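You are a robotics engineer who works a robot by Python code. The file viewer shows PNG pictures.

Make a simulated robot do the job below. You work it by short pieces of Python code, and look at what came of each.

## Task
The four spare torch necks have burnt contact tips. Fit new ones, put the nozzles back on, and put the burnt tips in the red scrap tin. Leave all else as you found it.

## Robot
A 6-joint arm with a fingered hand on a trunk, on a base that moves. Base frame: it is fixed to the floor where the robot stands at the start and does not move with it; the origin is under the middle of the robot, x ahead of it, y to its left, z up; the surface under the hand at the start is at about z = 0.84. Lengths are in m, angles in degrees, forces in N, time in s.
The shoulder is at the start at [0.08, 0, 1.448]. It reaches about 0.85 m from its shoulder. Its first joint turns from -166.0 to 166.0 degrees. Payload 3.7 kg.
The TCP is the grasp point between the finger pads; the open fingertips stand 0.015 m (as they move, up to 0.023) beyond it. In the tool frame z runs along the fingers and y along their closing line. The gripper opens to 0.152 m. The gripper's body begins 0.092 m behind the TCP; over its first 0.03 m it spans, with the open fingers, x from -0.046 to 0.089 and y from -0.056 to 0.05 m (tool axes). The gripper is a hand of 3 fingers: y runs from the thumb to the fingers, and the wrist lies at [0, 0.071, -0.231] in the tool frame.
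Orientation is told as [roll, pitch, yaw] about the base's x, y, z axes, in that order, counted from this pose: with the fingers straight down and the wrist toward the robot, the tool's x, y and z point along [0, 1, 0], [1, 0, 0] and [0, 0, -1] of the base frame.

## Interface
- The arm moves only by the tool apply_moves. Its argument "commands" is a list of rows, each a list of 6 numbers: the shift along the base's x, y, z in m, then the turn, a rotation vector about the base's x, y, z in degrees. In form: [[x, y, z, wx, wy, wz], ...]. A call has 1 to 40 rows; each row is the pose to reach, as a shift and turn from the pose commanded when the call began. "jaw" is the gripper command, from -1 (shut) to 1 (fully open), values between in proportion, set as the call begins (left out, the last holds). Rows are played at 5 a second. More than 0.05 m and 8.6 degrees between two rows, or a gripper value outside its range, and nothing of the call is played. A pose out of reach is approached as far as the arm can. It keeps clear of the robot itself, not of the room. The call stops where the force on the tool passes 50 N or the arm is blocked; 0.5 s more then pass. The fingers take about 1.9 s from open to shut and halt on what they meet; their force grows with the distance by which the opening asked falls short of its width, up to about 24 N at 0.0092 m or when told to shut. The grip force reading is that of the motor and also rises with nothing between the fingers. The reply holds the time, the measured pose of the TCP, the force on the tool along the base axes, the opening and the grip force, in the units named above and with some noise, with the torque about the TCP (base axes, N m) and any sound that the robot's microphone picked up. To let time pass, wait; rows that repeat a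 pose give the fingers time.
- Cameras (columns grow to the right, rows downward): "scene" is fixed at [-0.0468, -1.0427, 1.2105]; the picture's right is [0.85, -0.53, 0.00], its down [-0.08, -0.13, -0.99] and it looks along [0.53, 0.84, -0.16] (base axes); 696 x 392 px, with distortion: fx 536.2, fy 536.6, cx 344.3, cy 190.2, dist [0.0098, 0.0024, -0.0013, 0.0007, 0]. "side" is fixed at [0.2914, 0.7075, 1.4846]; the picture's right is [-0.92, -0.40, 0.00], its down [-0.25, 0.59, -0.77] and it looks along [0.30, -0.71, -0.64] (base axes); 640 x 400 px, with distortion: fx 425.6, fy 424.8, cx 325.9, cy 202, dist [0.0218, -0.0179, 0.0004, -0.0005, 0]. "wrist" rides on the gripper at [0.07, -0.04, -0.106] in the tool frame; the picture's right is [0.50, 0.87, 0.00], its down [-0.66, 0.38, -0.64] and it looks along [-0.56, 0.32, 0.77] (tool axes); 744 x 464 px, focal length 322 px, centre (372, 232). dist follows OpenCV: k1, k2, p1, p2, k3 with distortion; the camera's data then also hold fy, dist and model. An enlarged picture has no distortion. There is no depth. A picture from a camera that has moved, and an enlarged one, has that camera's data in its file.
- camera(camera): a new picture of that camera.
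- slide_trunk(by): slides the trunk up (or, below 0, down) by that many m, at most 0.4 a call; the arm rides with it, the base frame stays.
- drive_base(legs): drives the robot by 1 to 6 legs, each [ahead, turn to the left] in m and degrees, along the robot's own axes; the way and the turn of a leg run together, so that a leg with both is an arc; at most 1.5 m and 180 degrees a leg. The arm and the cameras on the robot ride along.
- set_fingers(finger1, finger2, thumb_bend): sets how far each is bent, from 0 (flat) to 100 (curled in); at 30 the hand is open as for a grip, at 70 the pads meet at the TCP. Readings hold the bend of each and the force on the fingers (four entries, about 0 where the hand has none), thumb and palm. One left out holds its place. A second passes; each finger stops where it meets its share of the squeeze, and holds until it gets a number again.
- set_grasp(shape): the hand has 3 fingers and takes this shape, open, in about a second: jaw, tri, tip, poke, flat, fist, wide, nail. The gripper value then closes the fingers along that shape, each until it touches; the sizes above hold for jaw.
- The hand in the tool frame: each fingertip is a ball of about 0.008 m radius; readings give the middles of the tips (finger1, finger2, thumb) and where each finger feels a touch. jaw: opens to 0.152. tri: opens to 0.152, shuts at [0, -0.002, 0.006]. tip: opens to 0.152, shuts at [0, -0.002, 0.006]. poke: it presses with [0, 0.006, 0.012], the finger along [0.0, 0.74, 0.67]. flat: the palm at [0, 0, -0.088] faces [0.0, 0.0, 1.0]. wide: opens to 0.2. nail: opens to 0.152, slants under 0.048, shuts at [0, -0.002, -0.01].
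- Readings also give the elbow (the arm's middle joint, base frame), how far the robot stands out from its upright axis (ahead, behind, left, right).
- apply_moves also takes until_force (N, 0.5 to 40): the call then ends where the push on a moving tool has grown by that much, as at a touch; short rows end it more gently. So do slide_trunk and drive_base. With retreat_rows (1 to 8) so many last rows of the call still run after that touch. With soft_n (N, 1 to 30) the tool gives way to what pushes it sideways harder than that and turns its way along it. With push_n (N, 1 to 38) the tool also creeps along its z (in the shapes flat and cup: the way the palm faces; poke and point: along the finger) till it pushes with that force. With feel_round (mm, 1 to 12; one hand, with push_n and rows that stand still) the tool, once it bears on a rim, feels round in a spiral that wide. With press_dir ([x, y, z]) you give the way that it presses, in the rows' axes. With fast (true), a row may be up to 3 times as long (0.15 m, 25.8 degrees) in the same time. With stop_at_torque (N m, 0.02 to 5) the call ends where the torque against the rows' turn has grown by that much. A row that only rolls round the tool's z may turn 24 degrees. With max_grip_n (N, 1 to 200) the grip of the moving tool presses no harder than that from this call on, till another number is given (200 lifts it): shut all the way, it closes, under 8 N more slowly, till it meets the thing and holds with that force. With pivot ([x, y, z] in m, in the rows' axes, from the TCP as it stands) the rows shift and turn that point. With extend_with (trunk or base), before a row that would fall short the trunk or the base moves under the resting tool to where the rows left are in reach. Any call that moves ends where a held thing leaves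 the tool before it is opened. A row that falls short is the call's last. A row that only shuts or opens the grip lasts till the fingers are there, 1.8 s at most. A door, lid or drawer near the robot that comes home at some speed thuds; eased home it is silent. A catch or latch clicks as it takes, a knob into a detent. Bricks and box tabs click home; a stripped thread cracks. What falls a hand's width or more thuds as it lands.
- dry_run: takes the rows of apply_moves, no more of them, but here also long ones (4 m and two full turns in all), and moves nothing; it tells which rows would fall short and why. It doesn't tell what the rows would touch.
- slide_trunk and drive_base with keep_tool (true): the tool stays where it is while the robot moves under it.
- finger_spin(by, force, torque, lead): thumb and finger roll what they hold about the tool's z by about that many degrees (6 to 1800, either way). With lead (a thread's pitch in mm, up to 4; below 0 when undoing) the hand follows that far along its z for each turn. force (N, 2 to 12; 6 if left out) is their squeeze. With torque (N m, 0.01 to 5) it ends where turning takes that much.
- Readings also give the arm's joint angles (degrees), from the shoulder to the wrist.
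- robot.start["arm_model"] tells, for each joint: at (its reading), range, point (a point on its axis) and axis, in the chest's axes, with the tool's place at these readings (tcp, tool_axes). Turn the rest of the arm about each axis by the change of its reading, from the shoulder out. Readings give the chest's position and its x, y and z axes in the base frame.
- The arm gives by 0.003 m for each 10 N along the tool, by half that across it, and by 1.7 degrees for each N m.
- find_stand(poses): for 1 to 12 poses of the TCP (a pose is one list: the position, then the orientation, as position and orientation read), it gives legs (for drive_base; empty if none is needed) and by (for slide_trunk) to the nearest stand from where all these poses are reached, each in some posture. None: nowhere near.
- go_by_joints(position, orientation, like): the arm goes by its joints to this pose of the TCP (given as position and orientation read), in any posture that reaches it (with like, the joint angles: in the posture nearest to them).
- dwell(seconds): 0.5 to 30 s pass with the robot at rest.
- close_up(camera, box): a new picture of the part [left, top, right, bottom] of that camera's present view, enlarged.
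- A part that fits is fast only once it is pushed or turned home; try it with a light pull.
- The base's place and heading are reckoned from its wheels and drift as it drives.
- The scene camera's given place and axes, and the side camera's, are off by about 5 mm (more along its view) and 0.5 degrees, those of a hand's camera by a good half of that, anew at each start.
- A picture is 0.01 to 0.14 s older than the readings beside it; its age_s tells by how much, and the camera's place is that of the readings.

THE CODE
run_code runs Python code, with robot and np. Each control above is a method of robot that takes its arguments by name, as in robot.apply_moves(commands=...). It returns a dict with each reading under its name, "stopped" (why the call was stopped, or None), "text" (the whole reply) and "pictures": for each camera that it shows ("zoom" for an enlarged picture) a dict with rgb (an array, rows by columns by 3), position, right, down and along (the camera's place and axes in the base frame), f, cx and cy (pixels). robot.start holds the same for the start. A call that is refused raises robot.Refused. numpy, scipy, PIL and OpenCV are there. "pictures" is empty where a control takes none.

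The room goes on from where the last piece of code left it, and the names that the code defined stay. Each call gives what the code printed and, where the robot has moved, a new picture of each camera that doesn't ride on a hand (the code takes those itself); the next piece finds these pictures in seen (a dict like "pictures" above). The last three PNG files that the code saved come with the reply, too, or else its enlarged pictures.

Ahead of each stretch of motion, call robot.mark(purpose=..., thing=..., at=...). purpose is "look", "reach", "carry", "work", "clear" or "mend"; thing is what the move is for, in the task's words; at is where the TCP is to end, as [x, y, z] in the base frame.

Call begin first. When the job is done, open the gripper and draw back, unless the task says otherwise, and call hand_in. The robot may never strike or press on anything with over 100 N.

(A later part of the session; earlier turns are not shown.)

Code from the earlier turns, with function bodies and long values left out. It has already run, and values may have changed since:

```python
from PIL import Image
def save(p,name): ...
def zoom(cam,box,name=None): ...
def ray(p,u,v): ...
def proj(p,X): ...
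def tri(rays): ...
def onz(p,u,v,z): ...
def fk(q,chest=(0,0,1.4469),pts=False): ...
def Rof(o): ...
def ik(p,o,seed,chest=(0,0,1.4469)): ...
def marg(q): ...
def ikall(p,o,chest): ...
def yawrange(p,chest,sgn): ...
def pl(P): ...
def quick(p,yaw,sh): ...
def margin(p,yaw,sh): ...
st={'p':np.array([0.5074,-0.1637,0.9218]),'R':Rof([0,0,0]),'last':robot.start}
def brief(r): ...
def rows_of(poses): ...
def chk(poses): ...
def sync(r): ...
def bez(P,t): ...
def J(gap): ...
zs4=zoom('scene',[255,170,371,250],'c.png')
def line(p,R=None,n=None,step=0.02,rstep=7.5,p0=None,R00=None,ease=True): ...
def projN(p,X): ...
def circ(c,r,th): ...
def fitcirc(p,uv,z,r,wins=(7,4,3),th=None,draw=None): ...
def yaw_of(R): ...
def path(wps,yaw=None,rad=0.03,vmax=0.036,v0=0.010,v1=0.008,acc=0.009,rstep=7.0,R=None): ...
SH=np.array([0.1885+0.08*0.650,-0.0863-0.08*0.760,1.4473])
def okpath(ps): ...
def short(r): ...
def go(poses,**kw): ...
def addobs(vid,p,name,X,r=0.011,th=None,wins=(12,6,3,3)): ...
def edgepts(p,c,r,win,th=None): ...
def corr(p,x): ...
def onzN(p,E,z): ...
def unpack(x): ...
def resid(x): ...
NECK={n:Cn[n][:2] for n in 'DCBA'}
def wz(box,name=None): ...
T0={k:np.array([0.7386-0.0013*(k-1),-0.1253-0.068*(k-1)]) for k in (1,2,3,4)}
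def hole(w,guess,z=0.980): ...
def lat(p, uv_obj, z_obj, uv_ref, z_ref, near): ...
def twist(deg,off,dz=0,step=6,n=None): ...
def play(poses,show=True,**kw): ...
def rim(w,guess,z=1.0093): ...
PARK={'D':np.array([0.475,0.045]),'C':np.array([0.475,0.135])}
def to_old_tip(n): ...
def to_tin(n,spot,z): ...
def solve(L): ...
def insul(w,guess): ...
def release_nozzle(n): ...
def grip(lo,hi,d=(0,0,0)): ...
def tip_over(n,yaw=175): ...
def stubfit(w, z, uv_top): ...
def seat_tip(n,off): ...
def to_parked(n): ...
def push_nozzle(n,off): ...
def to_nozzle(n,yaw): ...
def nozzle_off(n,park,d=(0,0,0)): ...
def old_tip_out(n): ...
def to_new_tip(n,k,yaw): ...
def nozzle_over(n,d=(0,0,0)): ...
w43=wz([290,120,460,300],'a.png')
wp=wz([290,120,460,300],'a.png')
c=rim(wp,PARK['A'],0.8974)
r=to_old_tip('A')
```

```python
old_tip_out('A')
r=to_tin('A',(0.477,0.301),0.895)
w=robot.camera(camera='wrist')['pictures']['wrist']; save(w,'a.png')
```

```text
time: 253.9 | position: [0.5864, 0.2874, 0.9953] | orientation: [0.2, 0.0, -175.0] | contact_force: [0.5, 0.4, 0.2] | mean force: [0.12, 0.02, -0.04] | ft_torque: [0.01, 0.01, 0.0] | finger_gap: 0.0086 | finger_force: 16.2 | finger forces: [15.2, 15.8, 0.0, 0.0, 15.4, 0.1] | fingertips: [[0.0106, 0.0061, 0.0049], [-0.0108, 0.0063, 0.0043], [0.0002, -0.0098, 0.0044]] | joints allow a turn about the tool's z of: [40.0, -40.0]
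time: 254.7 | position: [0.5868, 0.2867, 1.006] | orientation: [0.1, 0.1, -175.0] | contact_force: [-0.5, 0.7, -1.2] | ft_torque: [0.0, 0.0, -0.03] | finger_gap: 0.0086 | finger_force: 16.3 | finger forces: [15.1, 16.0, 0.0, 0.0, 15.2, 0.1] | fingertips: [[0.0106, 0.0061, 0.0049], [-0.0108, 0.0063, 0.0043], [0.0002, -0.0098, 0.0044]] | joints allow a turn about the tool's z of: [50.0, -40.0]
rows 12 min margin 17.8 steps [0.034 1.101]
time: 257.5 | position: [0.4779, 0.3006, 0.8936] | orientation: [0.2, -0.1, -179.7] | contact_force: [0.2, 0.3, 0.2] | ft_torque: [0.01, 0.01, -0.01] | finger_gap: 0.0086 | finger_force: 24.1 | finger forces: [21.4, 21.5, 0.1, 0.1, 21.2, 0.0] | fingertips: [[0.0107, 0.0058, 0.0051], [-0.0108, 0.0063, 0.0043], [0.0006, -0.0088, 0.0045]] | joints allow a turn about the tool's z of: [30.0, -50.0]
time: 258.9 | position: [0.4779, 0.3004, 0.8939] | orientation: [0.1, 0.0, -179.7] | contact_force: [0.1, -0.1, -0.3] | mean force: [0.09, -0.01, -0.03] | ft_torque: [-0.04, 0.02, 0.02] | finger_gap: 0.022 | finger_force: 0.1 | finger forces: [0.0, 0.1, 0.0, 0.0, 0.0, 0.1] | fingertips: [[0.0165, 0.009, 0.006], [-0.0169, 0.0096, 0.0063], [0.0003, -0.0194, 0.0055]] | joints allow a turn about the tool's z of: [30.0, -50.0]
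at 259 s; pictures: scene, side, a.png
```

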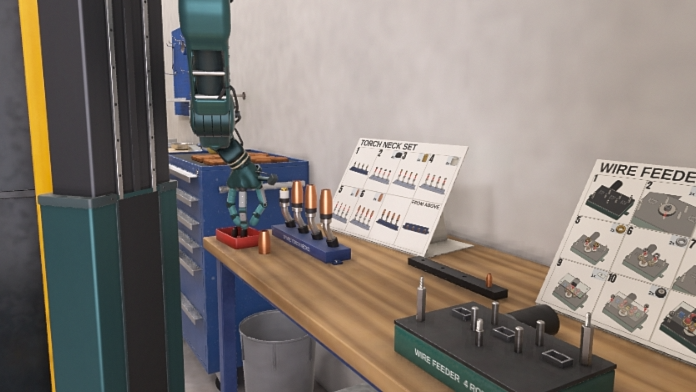

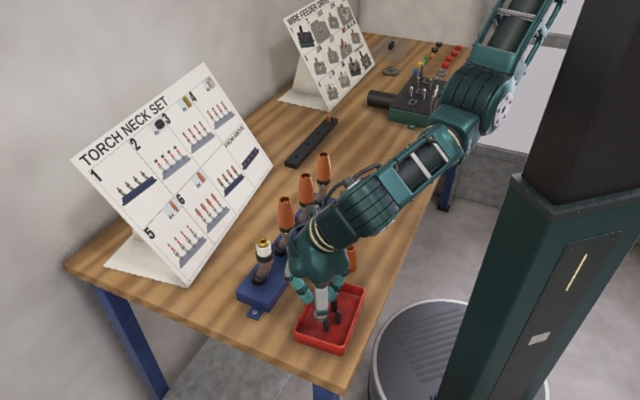

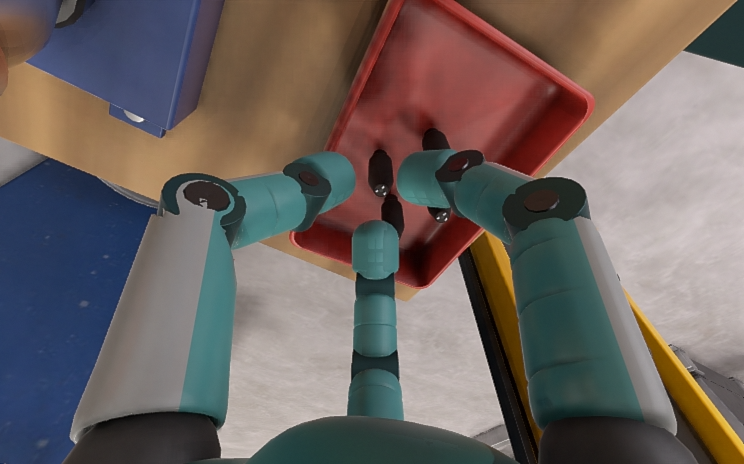

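```python
T0[4]=np.array([0.7350,-0.3290])
print([(y,round(margin((*T0[4],0.8745),y,SH))) for y in range(120,155,5)])
r=to_new_tip('A',4,136)
w45=wz([320,130,430,240],'a.png')
```

```text
[(120, 15), (125, 16), (130, 17), (135, 18), (140, 18), (145, 16), (150, 8)]
rows 24 min margin 14.5 steps [0.045 3.579]
least distance to a neck 0.10936160526355773
time: 264.3 | position: [0.7347, -0.3289, 0.8741] | orientation: [-0.1, 0.0, 135.9] | contact_force: [0.3, -0.3, 0.6] | ft_torque: [0.01, 0.01, 0.01] | finger_gap: 0.0222 | finger_force: 0.1 | finger forces: [0.0, 0.0, 0.1, 0.1, 0.1, 0.0] | fingertips: [[0.0168, 0.0098, 0.0064], [-0.0169, 0.0096, 0.0063], [0.0003, -0.0194, 0.0055]] | joints allow a turn about the tool's z of: [40.0, -20.0]
at 264 s; pictures: scene, side, a.png
```

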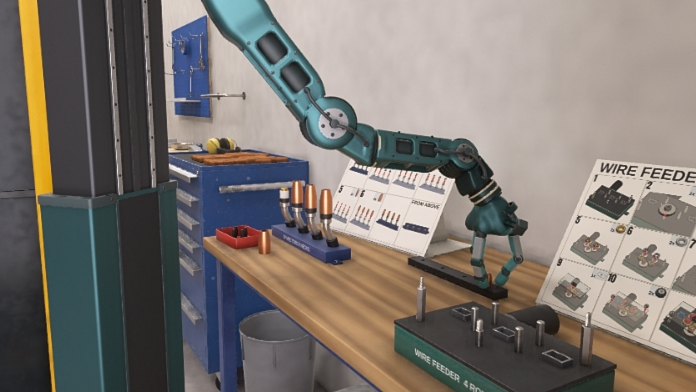

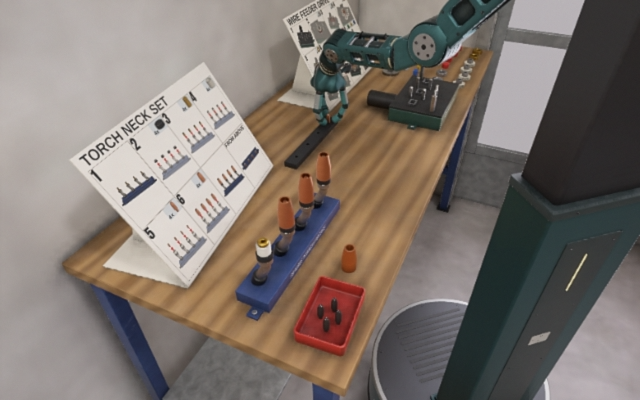

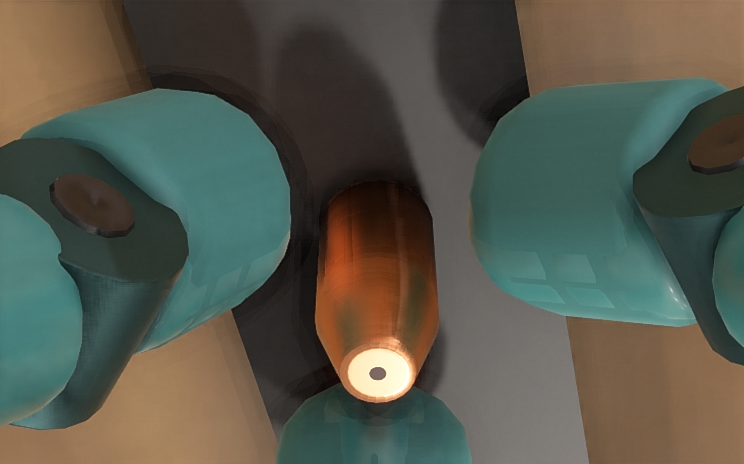

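```python
grip(0.003,0.014)
r=tip_over('A',yaw=185)
w46=wz([320,110,430,240],'a.png'); zs46=zoom('scene',[255,165,313,215],'b.png'); zd46=zoom('side',[238,212,288,262],'c.png')
h=hole(w46,NECK['A']); print(h)
```

```text
time: 266.4 | position: [0.735, -0.3289, 0.8737] | orientation: [-0.1, 0.0, 135.9] | contact_force: [0.6, 0.1, -0.4] | mean force: [0.04, -0.13, 0.27] | ft_torque: [-0.03, 0.01, -0.01] | finger_gap: 0.0085 | finger_force: 21.2 | finger forces: [18.1, 17.3, 0.0, 0.1, 18.1, 0.1] | fingertips: [[0.0111, 0.0061, 0.006], [-0.0082, 0.005, 0.0056], [0.0007, -0.0107, 0.0061]] | joints allow a turn about the tool's z of: [40.0, -20.0]
rows 24 min margin 18.9 steps [0.04  3.947]
time: 271.7 | position: [0.5861, 0.2868, 1.0142] | orientation: [-0.2, 0.1, -175.1] | contact_force: [-0.1, 0.1, 0.1] | ft_torque: [0.01, 0.0, -0.03] | finger_gap: 0.0088 | finger_force: 23.9 | finger forces: [22.2, 20.0, 0.0, 0.0, 23.2, 0.0] | fingertips: [[0.0106, 0.0065, 0.0053], [-0.0082, 0.005, 0.0056], [0.0007, -0.0107, 0.0061]] | joints allow a turn about the tool's z of: [50.0, -40.0]
(array([0.5853, 0.2864, 0.98  ]), np.float64(0.00504600326764837), 0.08073362843653756)
at 272 s; pictures: scene, side, a.png, b.png, c.png
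```

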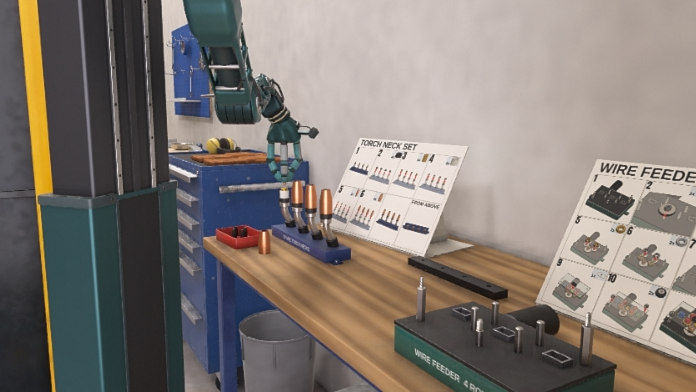

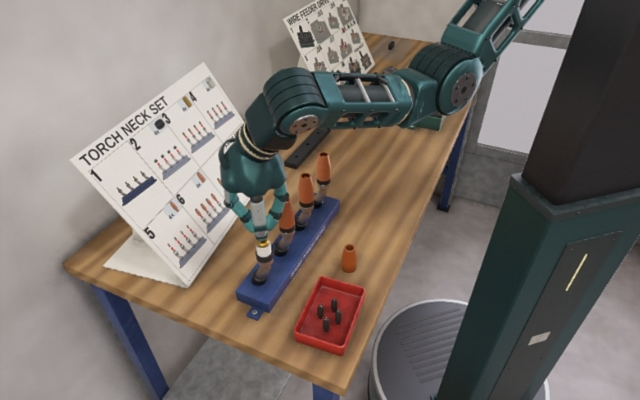

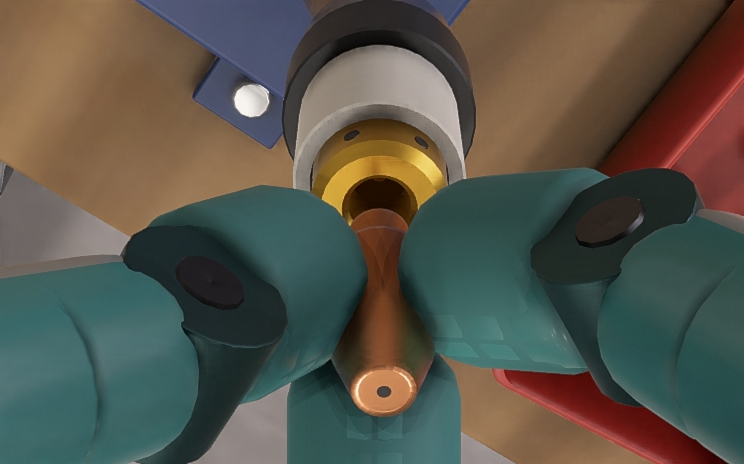

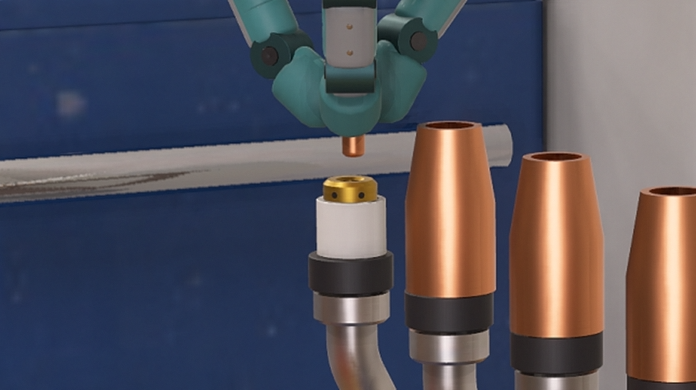

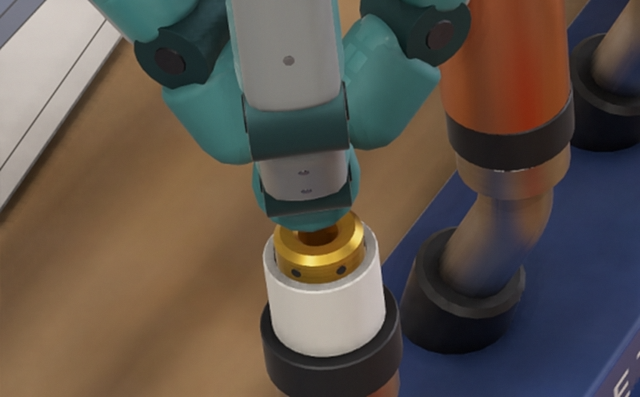

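```python
sb=stubfit(w46,0.9887+0.0006,(380,208)); print(sb-h[0][:2])
off=solve([lat(zs46,(353.3,150),0,(350.3,190),0,NECK['A']),lat(w46,(380,222),0,projN(w46,h[0]),0,NECK['A'])])
off=(off+sb-h[0][:2])/2; print(off)
r=seat_tip('A',off)
w47=wz([320,110,430,240],'a.png'); zs47=zoom('scene',[255,165,313,215],'b.png')
```

```text
[ 0.0006 -0.001 ]
[np.float64(1.31), np.float64(-0.1)] -> [ 0.8259 -1.2962]
[ 0.0007 -0.0011]
time: 273.9 | position: [0.5855, 0.2889, 0.9951] | orientation: [-0.3, 0.2, -175.1] | contact_force: [0.9, -0.5, 0.3] | ft_torque: [0.06, 0.01, 0.0] | finger_gap: 0.0088 | finger_force: 23.9 | finger forces: [23.5, 19.8, 0.1, 0.0, 23.7, 0.0] | fingertips: [[0.0102, 0.0063, 0.0046], [-0.0082, 0.005, 0.0056], [0.0007, -0.0107, 0.0061]] | joints allow a turn about the tool's z of: [40.0, -40.0] | stopped in row 8: the force on the tool changed by as much as was asked; the commanded pose now lies on the row's line, as far along as the tool got
at 274 s; pictures: scene, side, a.png, b.png
```

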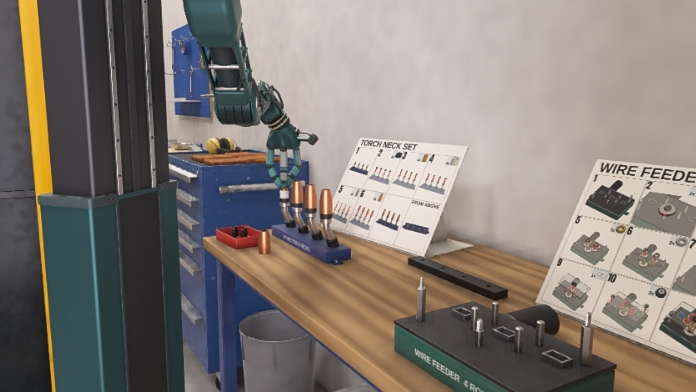

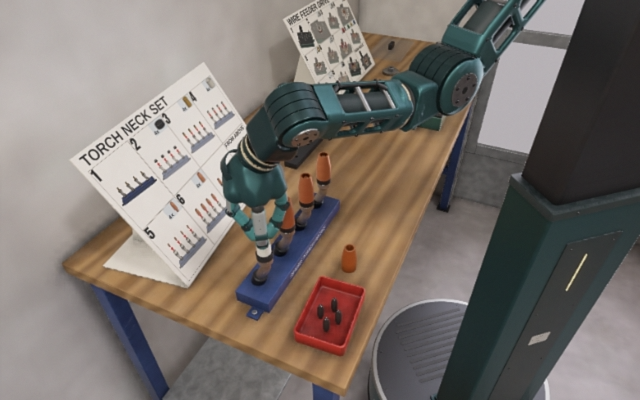

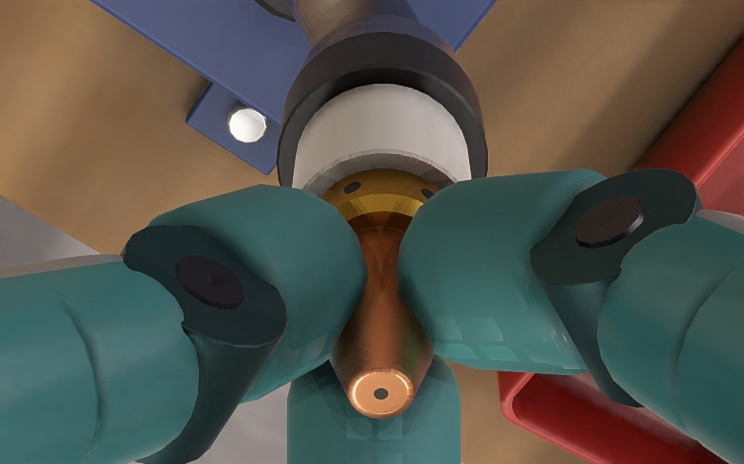

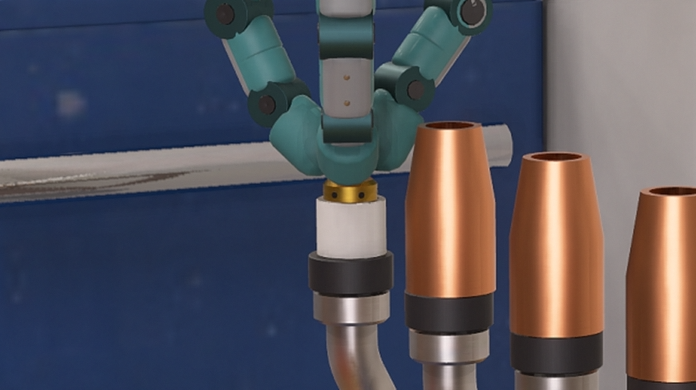

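```python
r=to_parked('A')
wp=wz([290,120,460,300],'a.png'); c=rim(wp,PARK['A'],0.8974); print(c)
zs48=zoom('scene',[255,165,313,215],'b.png'); zd48=zoom('side',[238,212,288,262],'c.png')
```

```text
time: 275.6 | position: [0.5859, 0.2892, 0.9948] | orientation: [-0.2, 0.2, -175.1] | contact_force: [-0.8, 0.6, -0.2] | mean force: [0.04, 0.09, 0.65] | ft_torque: [-0.04, 0.02, 0.0] | finger_gap: 0.0513 | finger_force: 0.0 | finger forces: [0.0, 0.1, 0.0, 0.0, 0.0, 0.0] | fingertips: [[0.0284, 0.0177, 0.0059], [-0.0287, 0.0161, 0.0069], [-0.0001, -0.032, 0.0057]] | joints allow a turn about the tool's z of: [40.0, -40.0]
rows 15 min margin 16.1 steps [0.033 0.   ]
time: 279.1 | position: [0.4753, 0.1665, 0.8628] | orientation: [-0.1, 0.0, -175.1] | contact_force: [-0.1, 0.1, -0.1] | ft_torque: [-0.05, -0.03, 0.0] | finger_gap: 0.0514 | finger_force: 0.1 | finger forces: [0.0, 0.0, 0.0, 0.0, 0.0, 0.0] | fingertips: [[0.0284, 0.0177, 0.0059], [-0.0287, 0.0161, 0.0069], [-0.0001, -0.032, 0.0057]] | joints allow a turn about the tool's z of: [90.0, -40.0]
(array([0.4738, 0.1656, 0.8974]), np.float64(0.010632868777666515), 0.03360647923388114)
at 279 s; pictures: scene, side, a.png, b.png, c.png
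```

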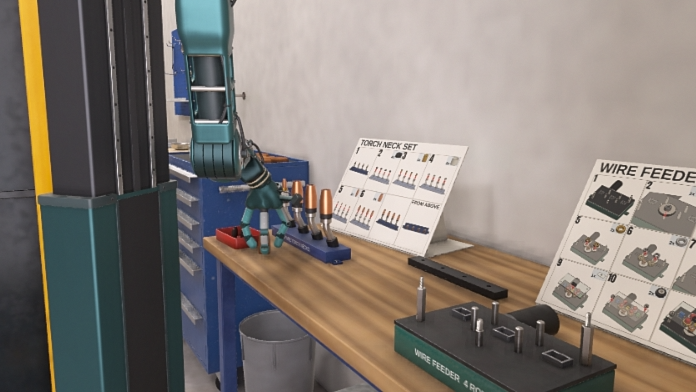

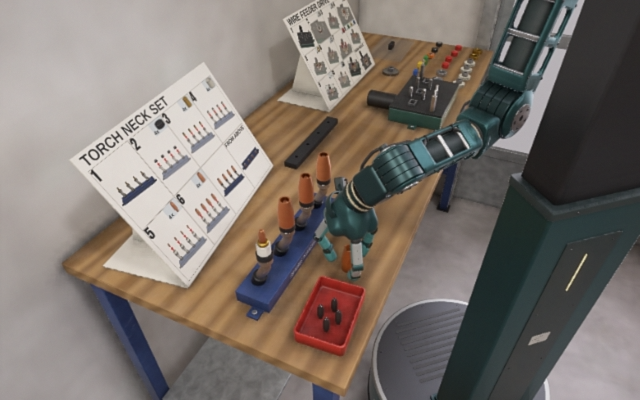

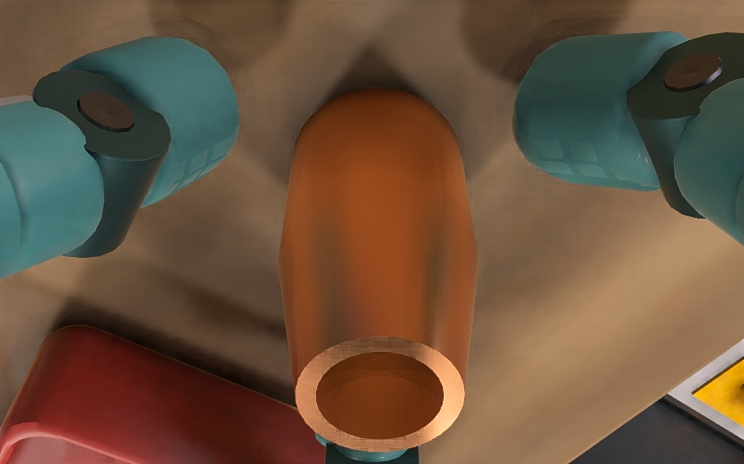

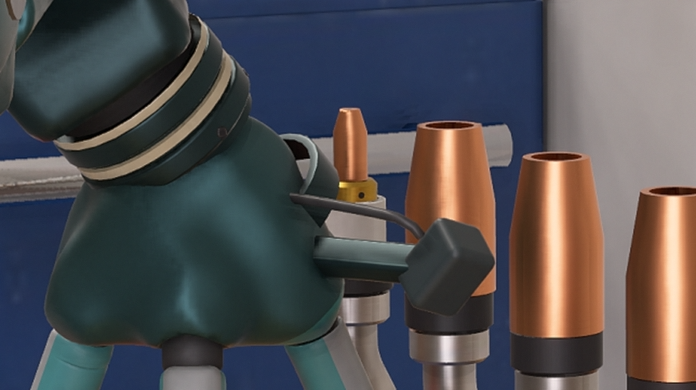

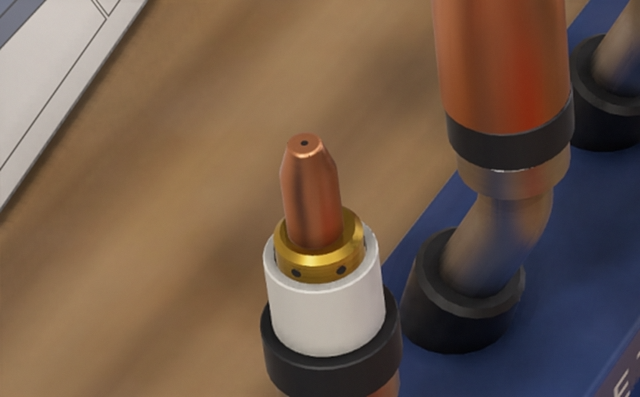

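```python
r=nozzle_over('A')
w49=wz([290,100,460,300],'a.png'); zs49=zoom('scene',[255,165,313,215],'b.png'); zd49=zoom('side',[238,212,288,262],'c.png')
print(rim(w49,NECK['A'],r['position'][2]+0.034))
```

```text
time: 281.8 | position: [0.4753, 0.1664, 0.8626] | orientation: [-0.1, 0.0, -175.1] | contact_force: [0.3, 0.5, -0.6] | mean force: [-0.13, -0.02, 0.15] | ft_torque: [-0.02, -0.02, 0.0] | finger_gap: 0.0273 | finger_force: 17.1 | finger forces: [13.8, 13.9, 0.0, 0.0, 13.5, 0.0] | fingertips: [[0.0171, 0.0094, 0.0052], [-0.0187, 0.0107, 0.005], [-0.0004, -0.0194, 0.0052]] | joints allow a turn about the tool's z of: [90.0, -40.0]
rows 15 min margin 15.7 steps [0.034 0.   ]
time: 285.2 | position: [0.5858, 0.2877, 1.0092] | orientation: [0.1, 0.0, -175.2] | contact_force: [-0.4, 0.0, -0.6] | ft_torque: [-0.06, -0.02, -0.04] | finger_gap: 0.0284 | finger_force: 24.0 | finger forces: [20.1, 20.8, 0.0, 0.0, 21.5, 0.1] | fingertips: [[0.0171, 0.0094, 0.0052], [-0.0187, 0.0107, 0.005], [0.0011, -0.0185, 0.0054]] | joints allow a turn about the tool's z of: [50.0, -40.0]
(array([0.5839, 0.289 , 1.0432]), np.float64(0.010889797966281239), 0.04912062964466165)
at 285 s; pictures: scene, side, a.png, b.png, c.png
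```

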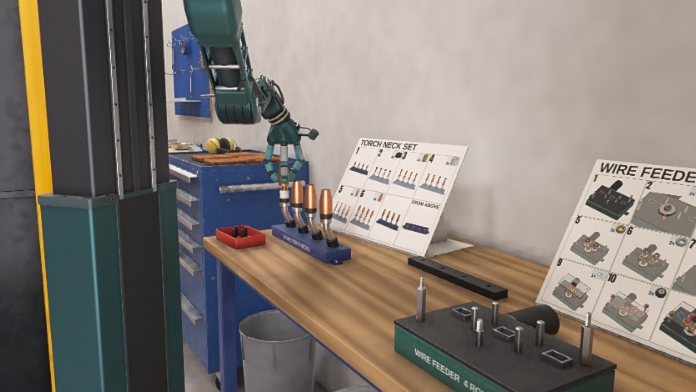

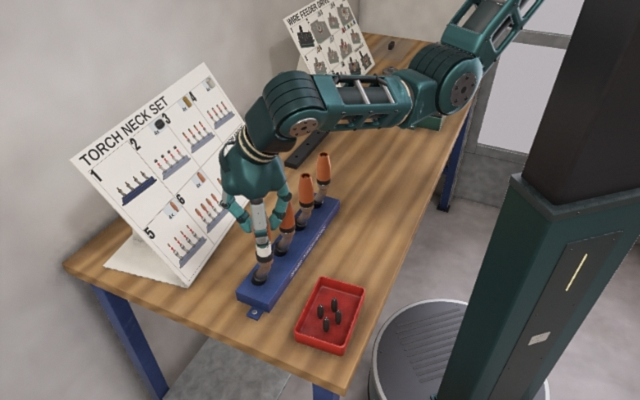

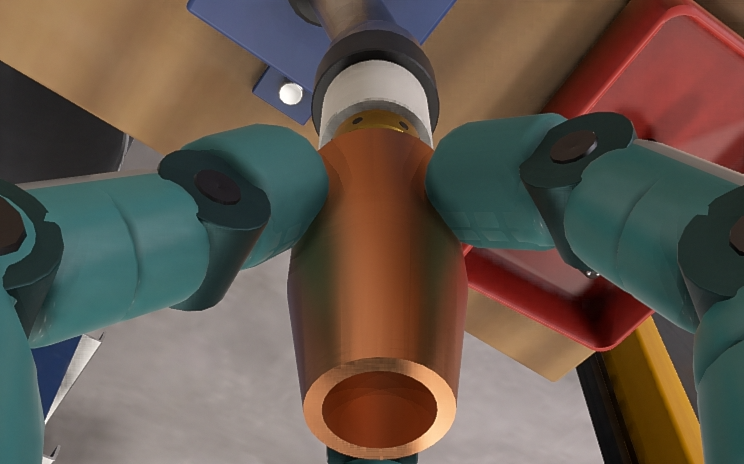

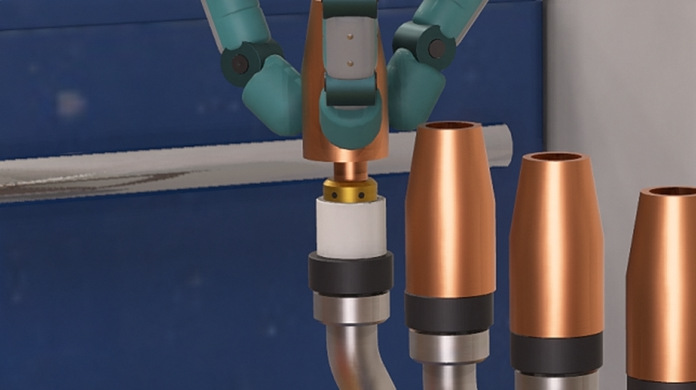

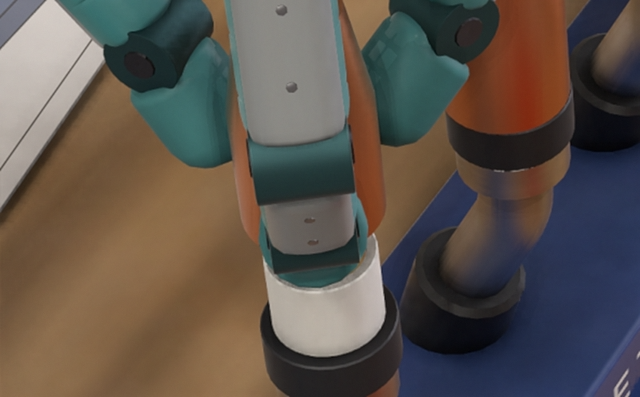

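```python
off=solve([lat(zs49,(346,152),0,(351.2,262),0,NECK['A']),lat(zd49,(310.5,200),0,(331.7,335),0,NECK['A'])])
r=push_nozzle('A',off*np.array([1,0.8]))
w50=wz([290,120,460,310],'a.png'); zs50=zoom('scene',[255,165,313,215],'b.png')
```

```text
[np.float64(-1.14), np.float64(-0.67)] -> [-0.4176  1.7585]
time: 286.9 | position: [0.5878, 0.2851, 0.984] | orientation: [0.1, 0.0, -175.2] | contact_force: [0.3, 0.1, -1.9] | ft_torque: [0.04, 0.03, 0.0] | finger_gap: 0.0281 | finger_force: 23.5 | finger forces: [20.3, 20.9, 0.0, 0.1, 21.3, 0.0] | fingertips: [[0.0171, 0.0094, 0.0052], [-0.0187, 0.0107, 0.005], [0.0011, -0.0185, 0.0054]] | joints allow a turn about the tool's z of: [40.0, -40.0]
time: 288.6 | position: [0.5865, 0.286, 0.9736] | orientation: [-0.2, 0.4, -175.0] | contact_force: [0.8, 0.0, 10.0] | ft_torque: [0.04, 0.01, 0.03] | finger_gap: 0.0288 | finger_force: 24.2 | finger forces: [22.6, 22.0, 0.0, 0.0, 22.7, 0.0] | fingertips: [[0.0158, 0.0096, 0.0057], [-0.0187, 0.0107, 0.005], [0.0001, -0.0187, 0.0036]] | joints allow a turn about the tool's z of: [30.0, -40.0] | heard: snap
at 289 s; pictures: scene, side, a.png, b.png
```

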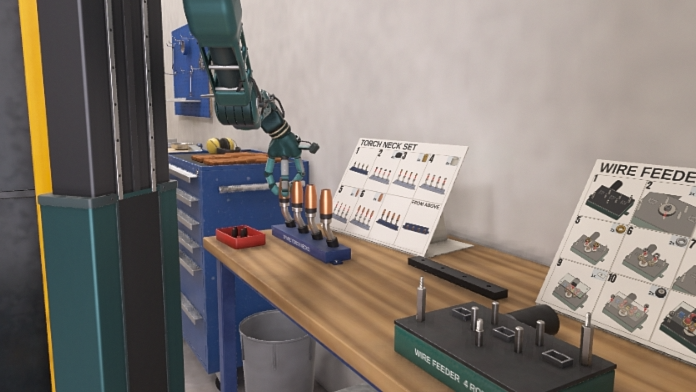

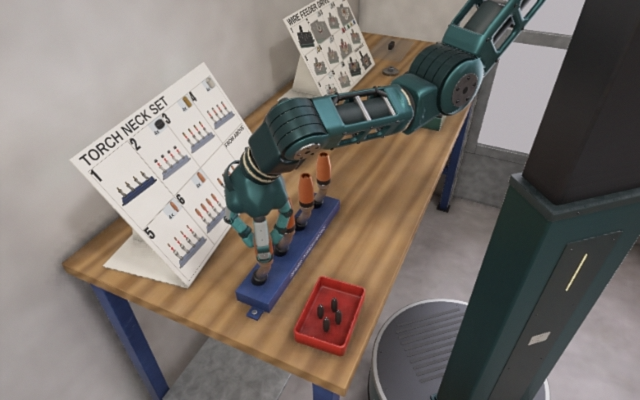

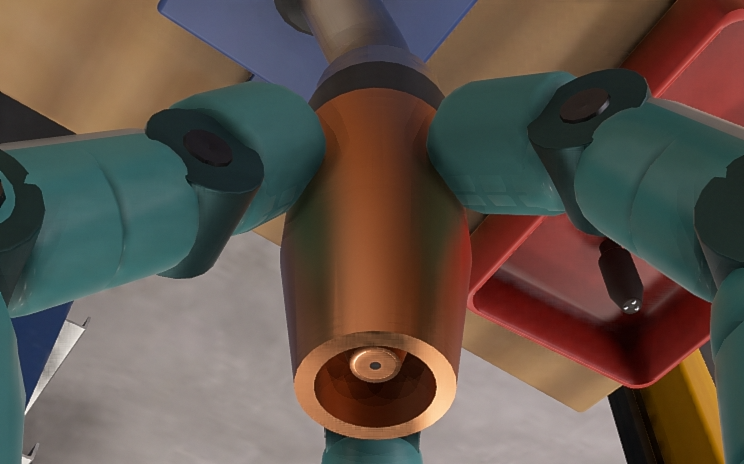

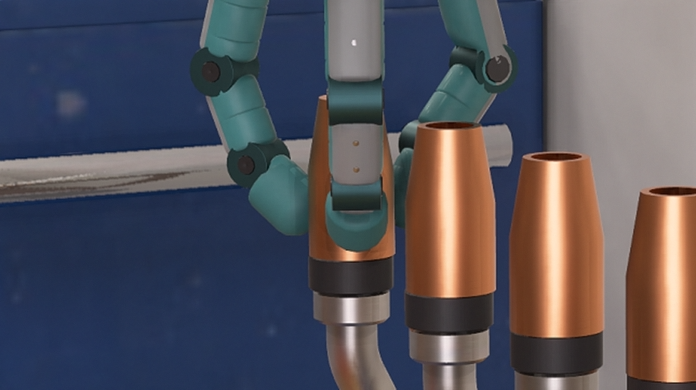

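```python
release_nozzle('A')
x,y=st['p'][:2]
ps=path([(x,y,1.075),(0.47,0.31,1.10)],yaw=195,rad=[0.035],vmax=0.03); okpath(ps); print(np.array([p for p,R in ps]))
robot.mark(purpose='clear',thing='the four torch necks',at=[0.47,0.31,1.10])
k=next(i for i,(p,R) in enumerate(ps) if p[2]>1.04)+1
r=go(ps[:k]); r=go(ps[k:]+[ps[-1]]*2,jaw=1)
zf=zoom('scene',[255,170,371,250],'a.png'); zoom('side',[230,140,370,300],'b.png')
Image.fromarray(np.vstack([zs4['rgb'][:290],zf['rgb'][:290]])).save('a.png')
zoom('side',[280,265,380,360],'c.png')
```

```text
time: 290.1 | position: [0.5883, 0.2848, 0.9732] | orientation: [0.0, 0.1, -175.1] | contact_force: [-0.1, 0.7, 0.0] | ft_torque: [0.01, 0.04, -0.02] | finger_gap: 0.0472 | finger_force: 0.0 | finger forces: [0.1, 0.0, 0.1, 0.0, 0.1, 0.0] | fingertips: [[0.0267, 0.0153, 0.0064], [-0.0274, 0.0165, 0.0065], [0.0, -0.0318, 0.006]] | joints allow a turn about the tool's z of: [40.0, -40.0]
rows 11 min margin 15.3 steps [0.029 2.028]
[[0.5864 0.2858 0.9847]
 [0.5864 0.2858 1.001 ]
 [0.5864 0.2858 1.0244]
 [0.5849 0.2861 1.0535]
 [0.5685 0.2895 1.0763]
 [0.5413 0.2952 1.0847]
 [0.5156 0.3005 1.0902]
 [0.4966 0.3045 1.0943]
 [0.4849 0.3069 1.0968]
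 [0.4774 0.3085 1.0984]
 [0.47   0.31   1.1   ]]
time: 291.5 | position: [0.5867, 0.2861, 1.0525] | orientation: [-0.1, 0.2, -171.8] | contact_force: [0.4, -0.7, 0.3] | ft_torque: [0.02, -0.02, -0.01] | finger_gap: 0.047 | finger_force: 0.1 | finger forces: [0.0, 0.1, 0.0, 0.0, 0.0, 0.0] | fingertips: [[0.0267, 0.0153, 0.0064], [-0.0274, 0.0165, 0.0065], [0.0, -0.0318, 0.006]] | joints allow a turn about the tool's z of: [70.0, -30.0]
time: 293.4 | position: [0.4711, 0.3105, 1.1006] | orientation: [-0.3, 0.1, -165.1] | contact_force: [-0.4, -0.9, -0.6] | mean force: [0.05, -0.55, 0.07] | ft_torque: [0.02, 0.03, 0.01] | finger_gap: 0.1511 | finger_force: 0.0 | finger forces: [0.0, 0.0, 0.0, 0.0, 0.0, 0.0] | fingertips: [[0.0726, 0.0414, 0.0061], [-0.0731, 0.0418, 0.0064], [0.0003, -0.0839, 0.0055]] | joints allow a turn about the tool's z of: [30.0, -40.0]
at 293 s; pictures: scene, side, b.png, a.png, c.png
```

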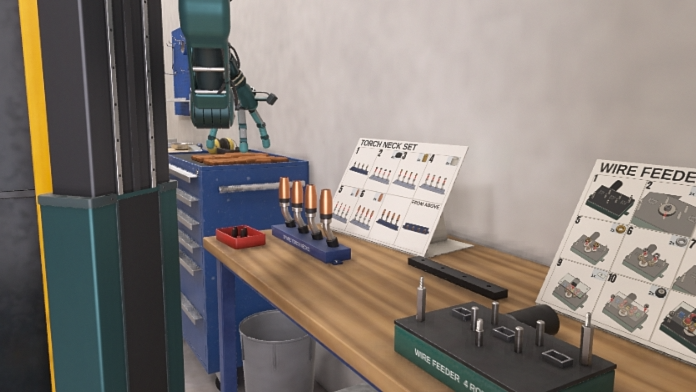

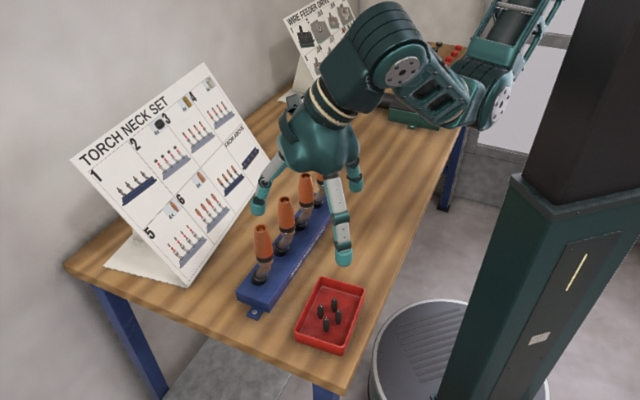

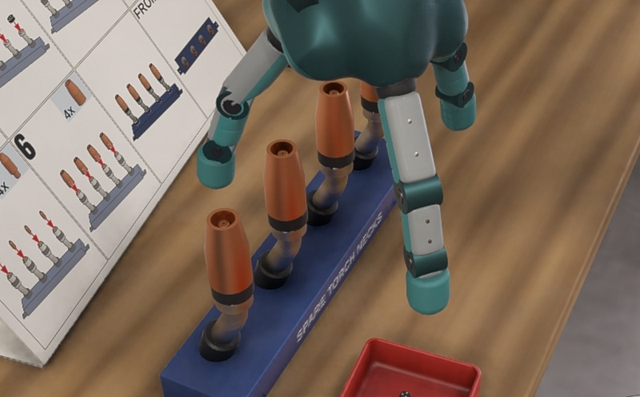

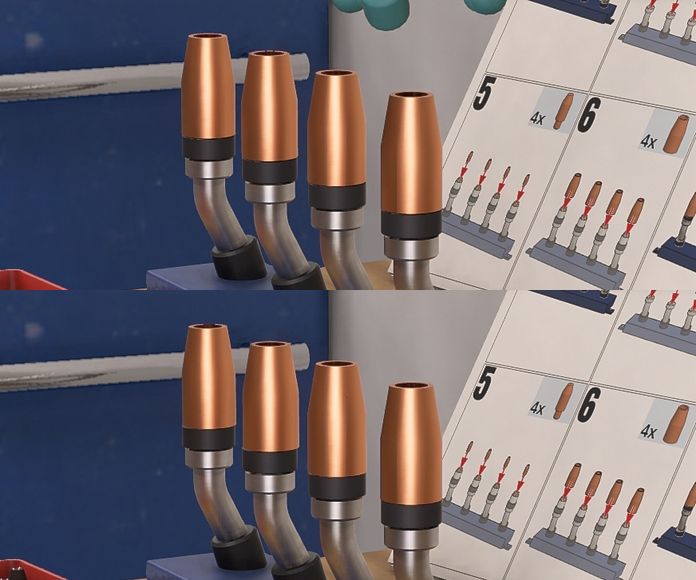

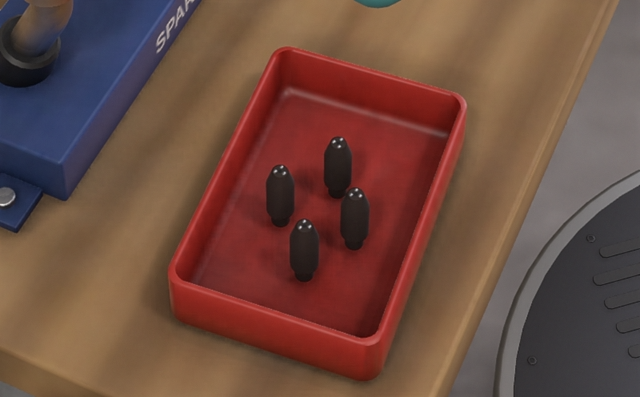

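Request:
hand_in()

```text
Handed in.
```

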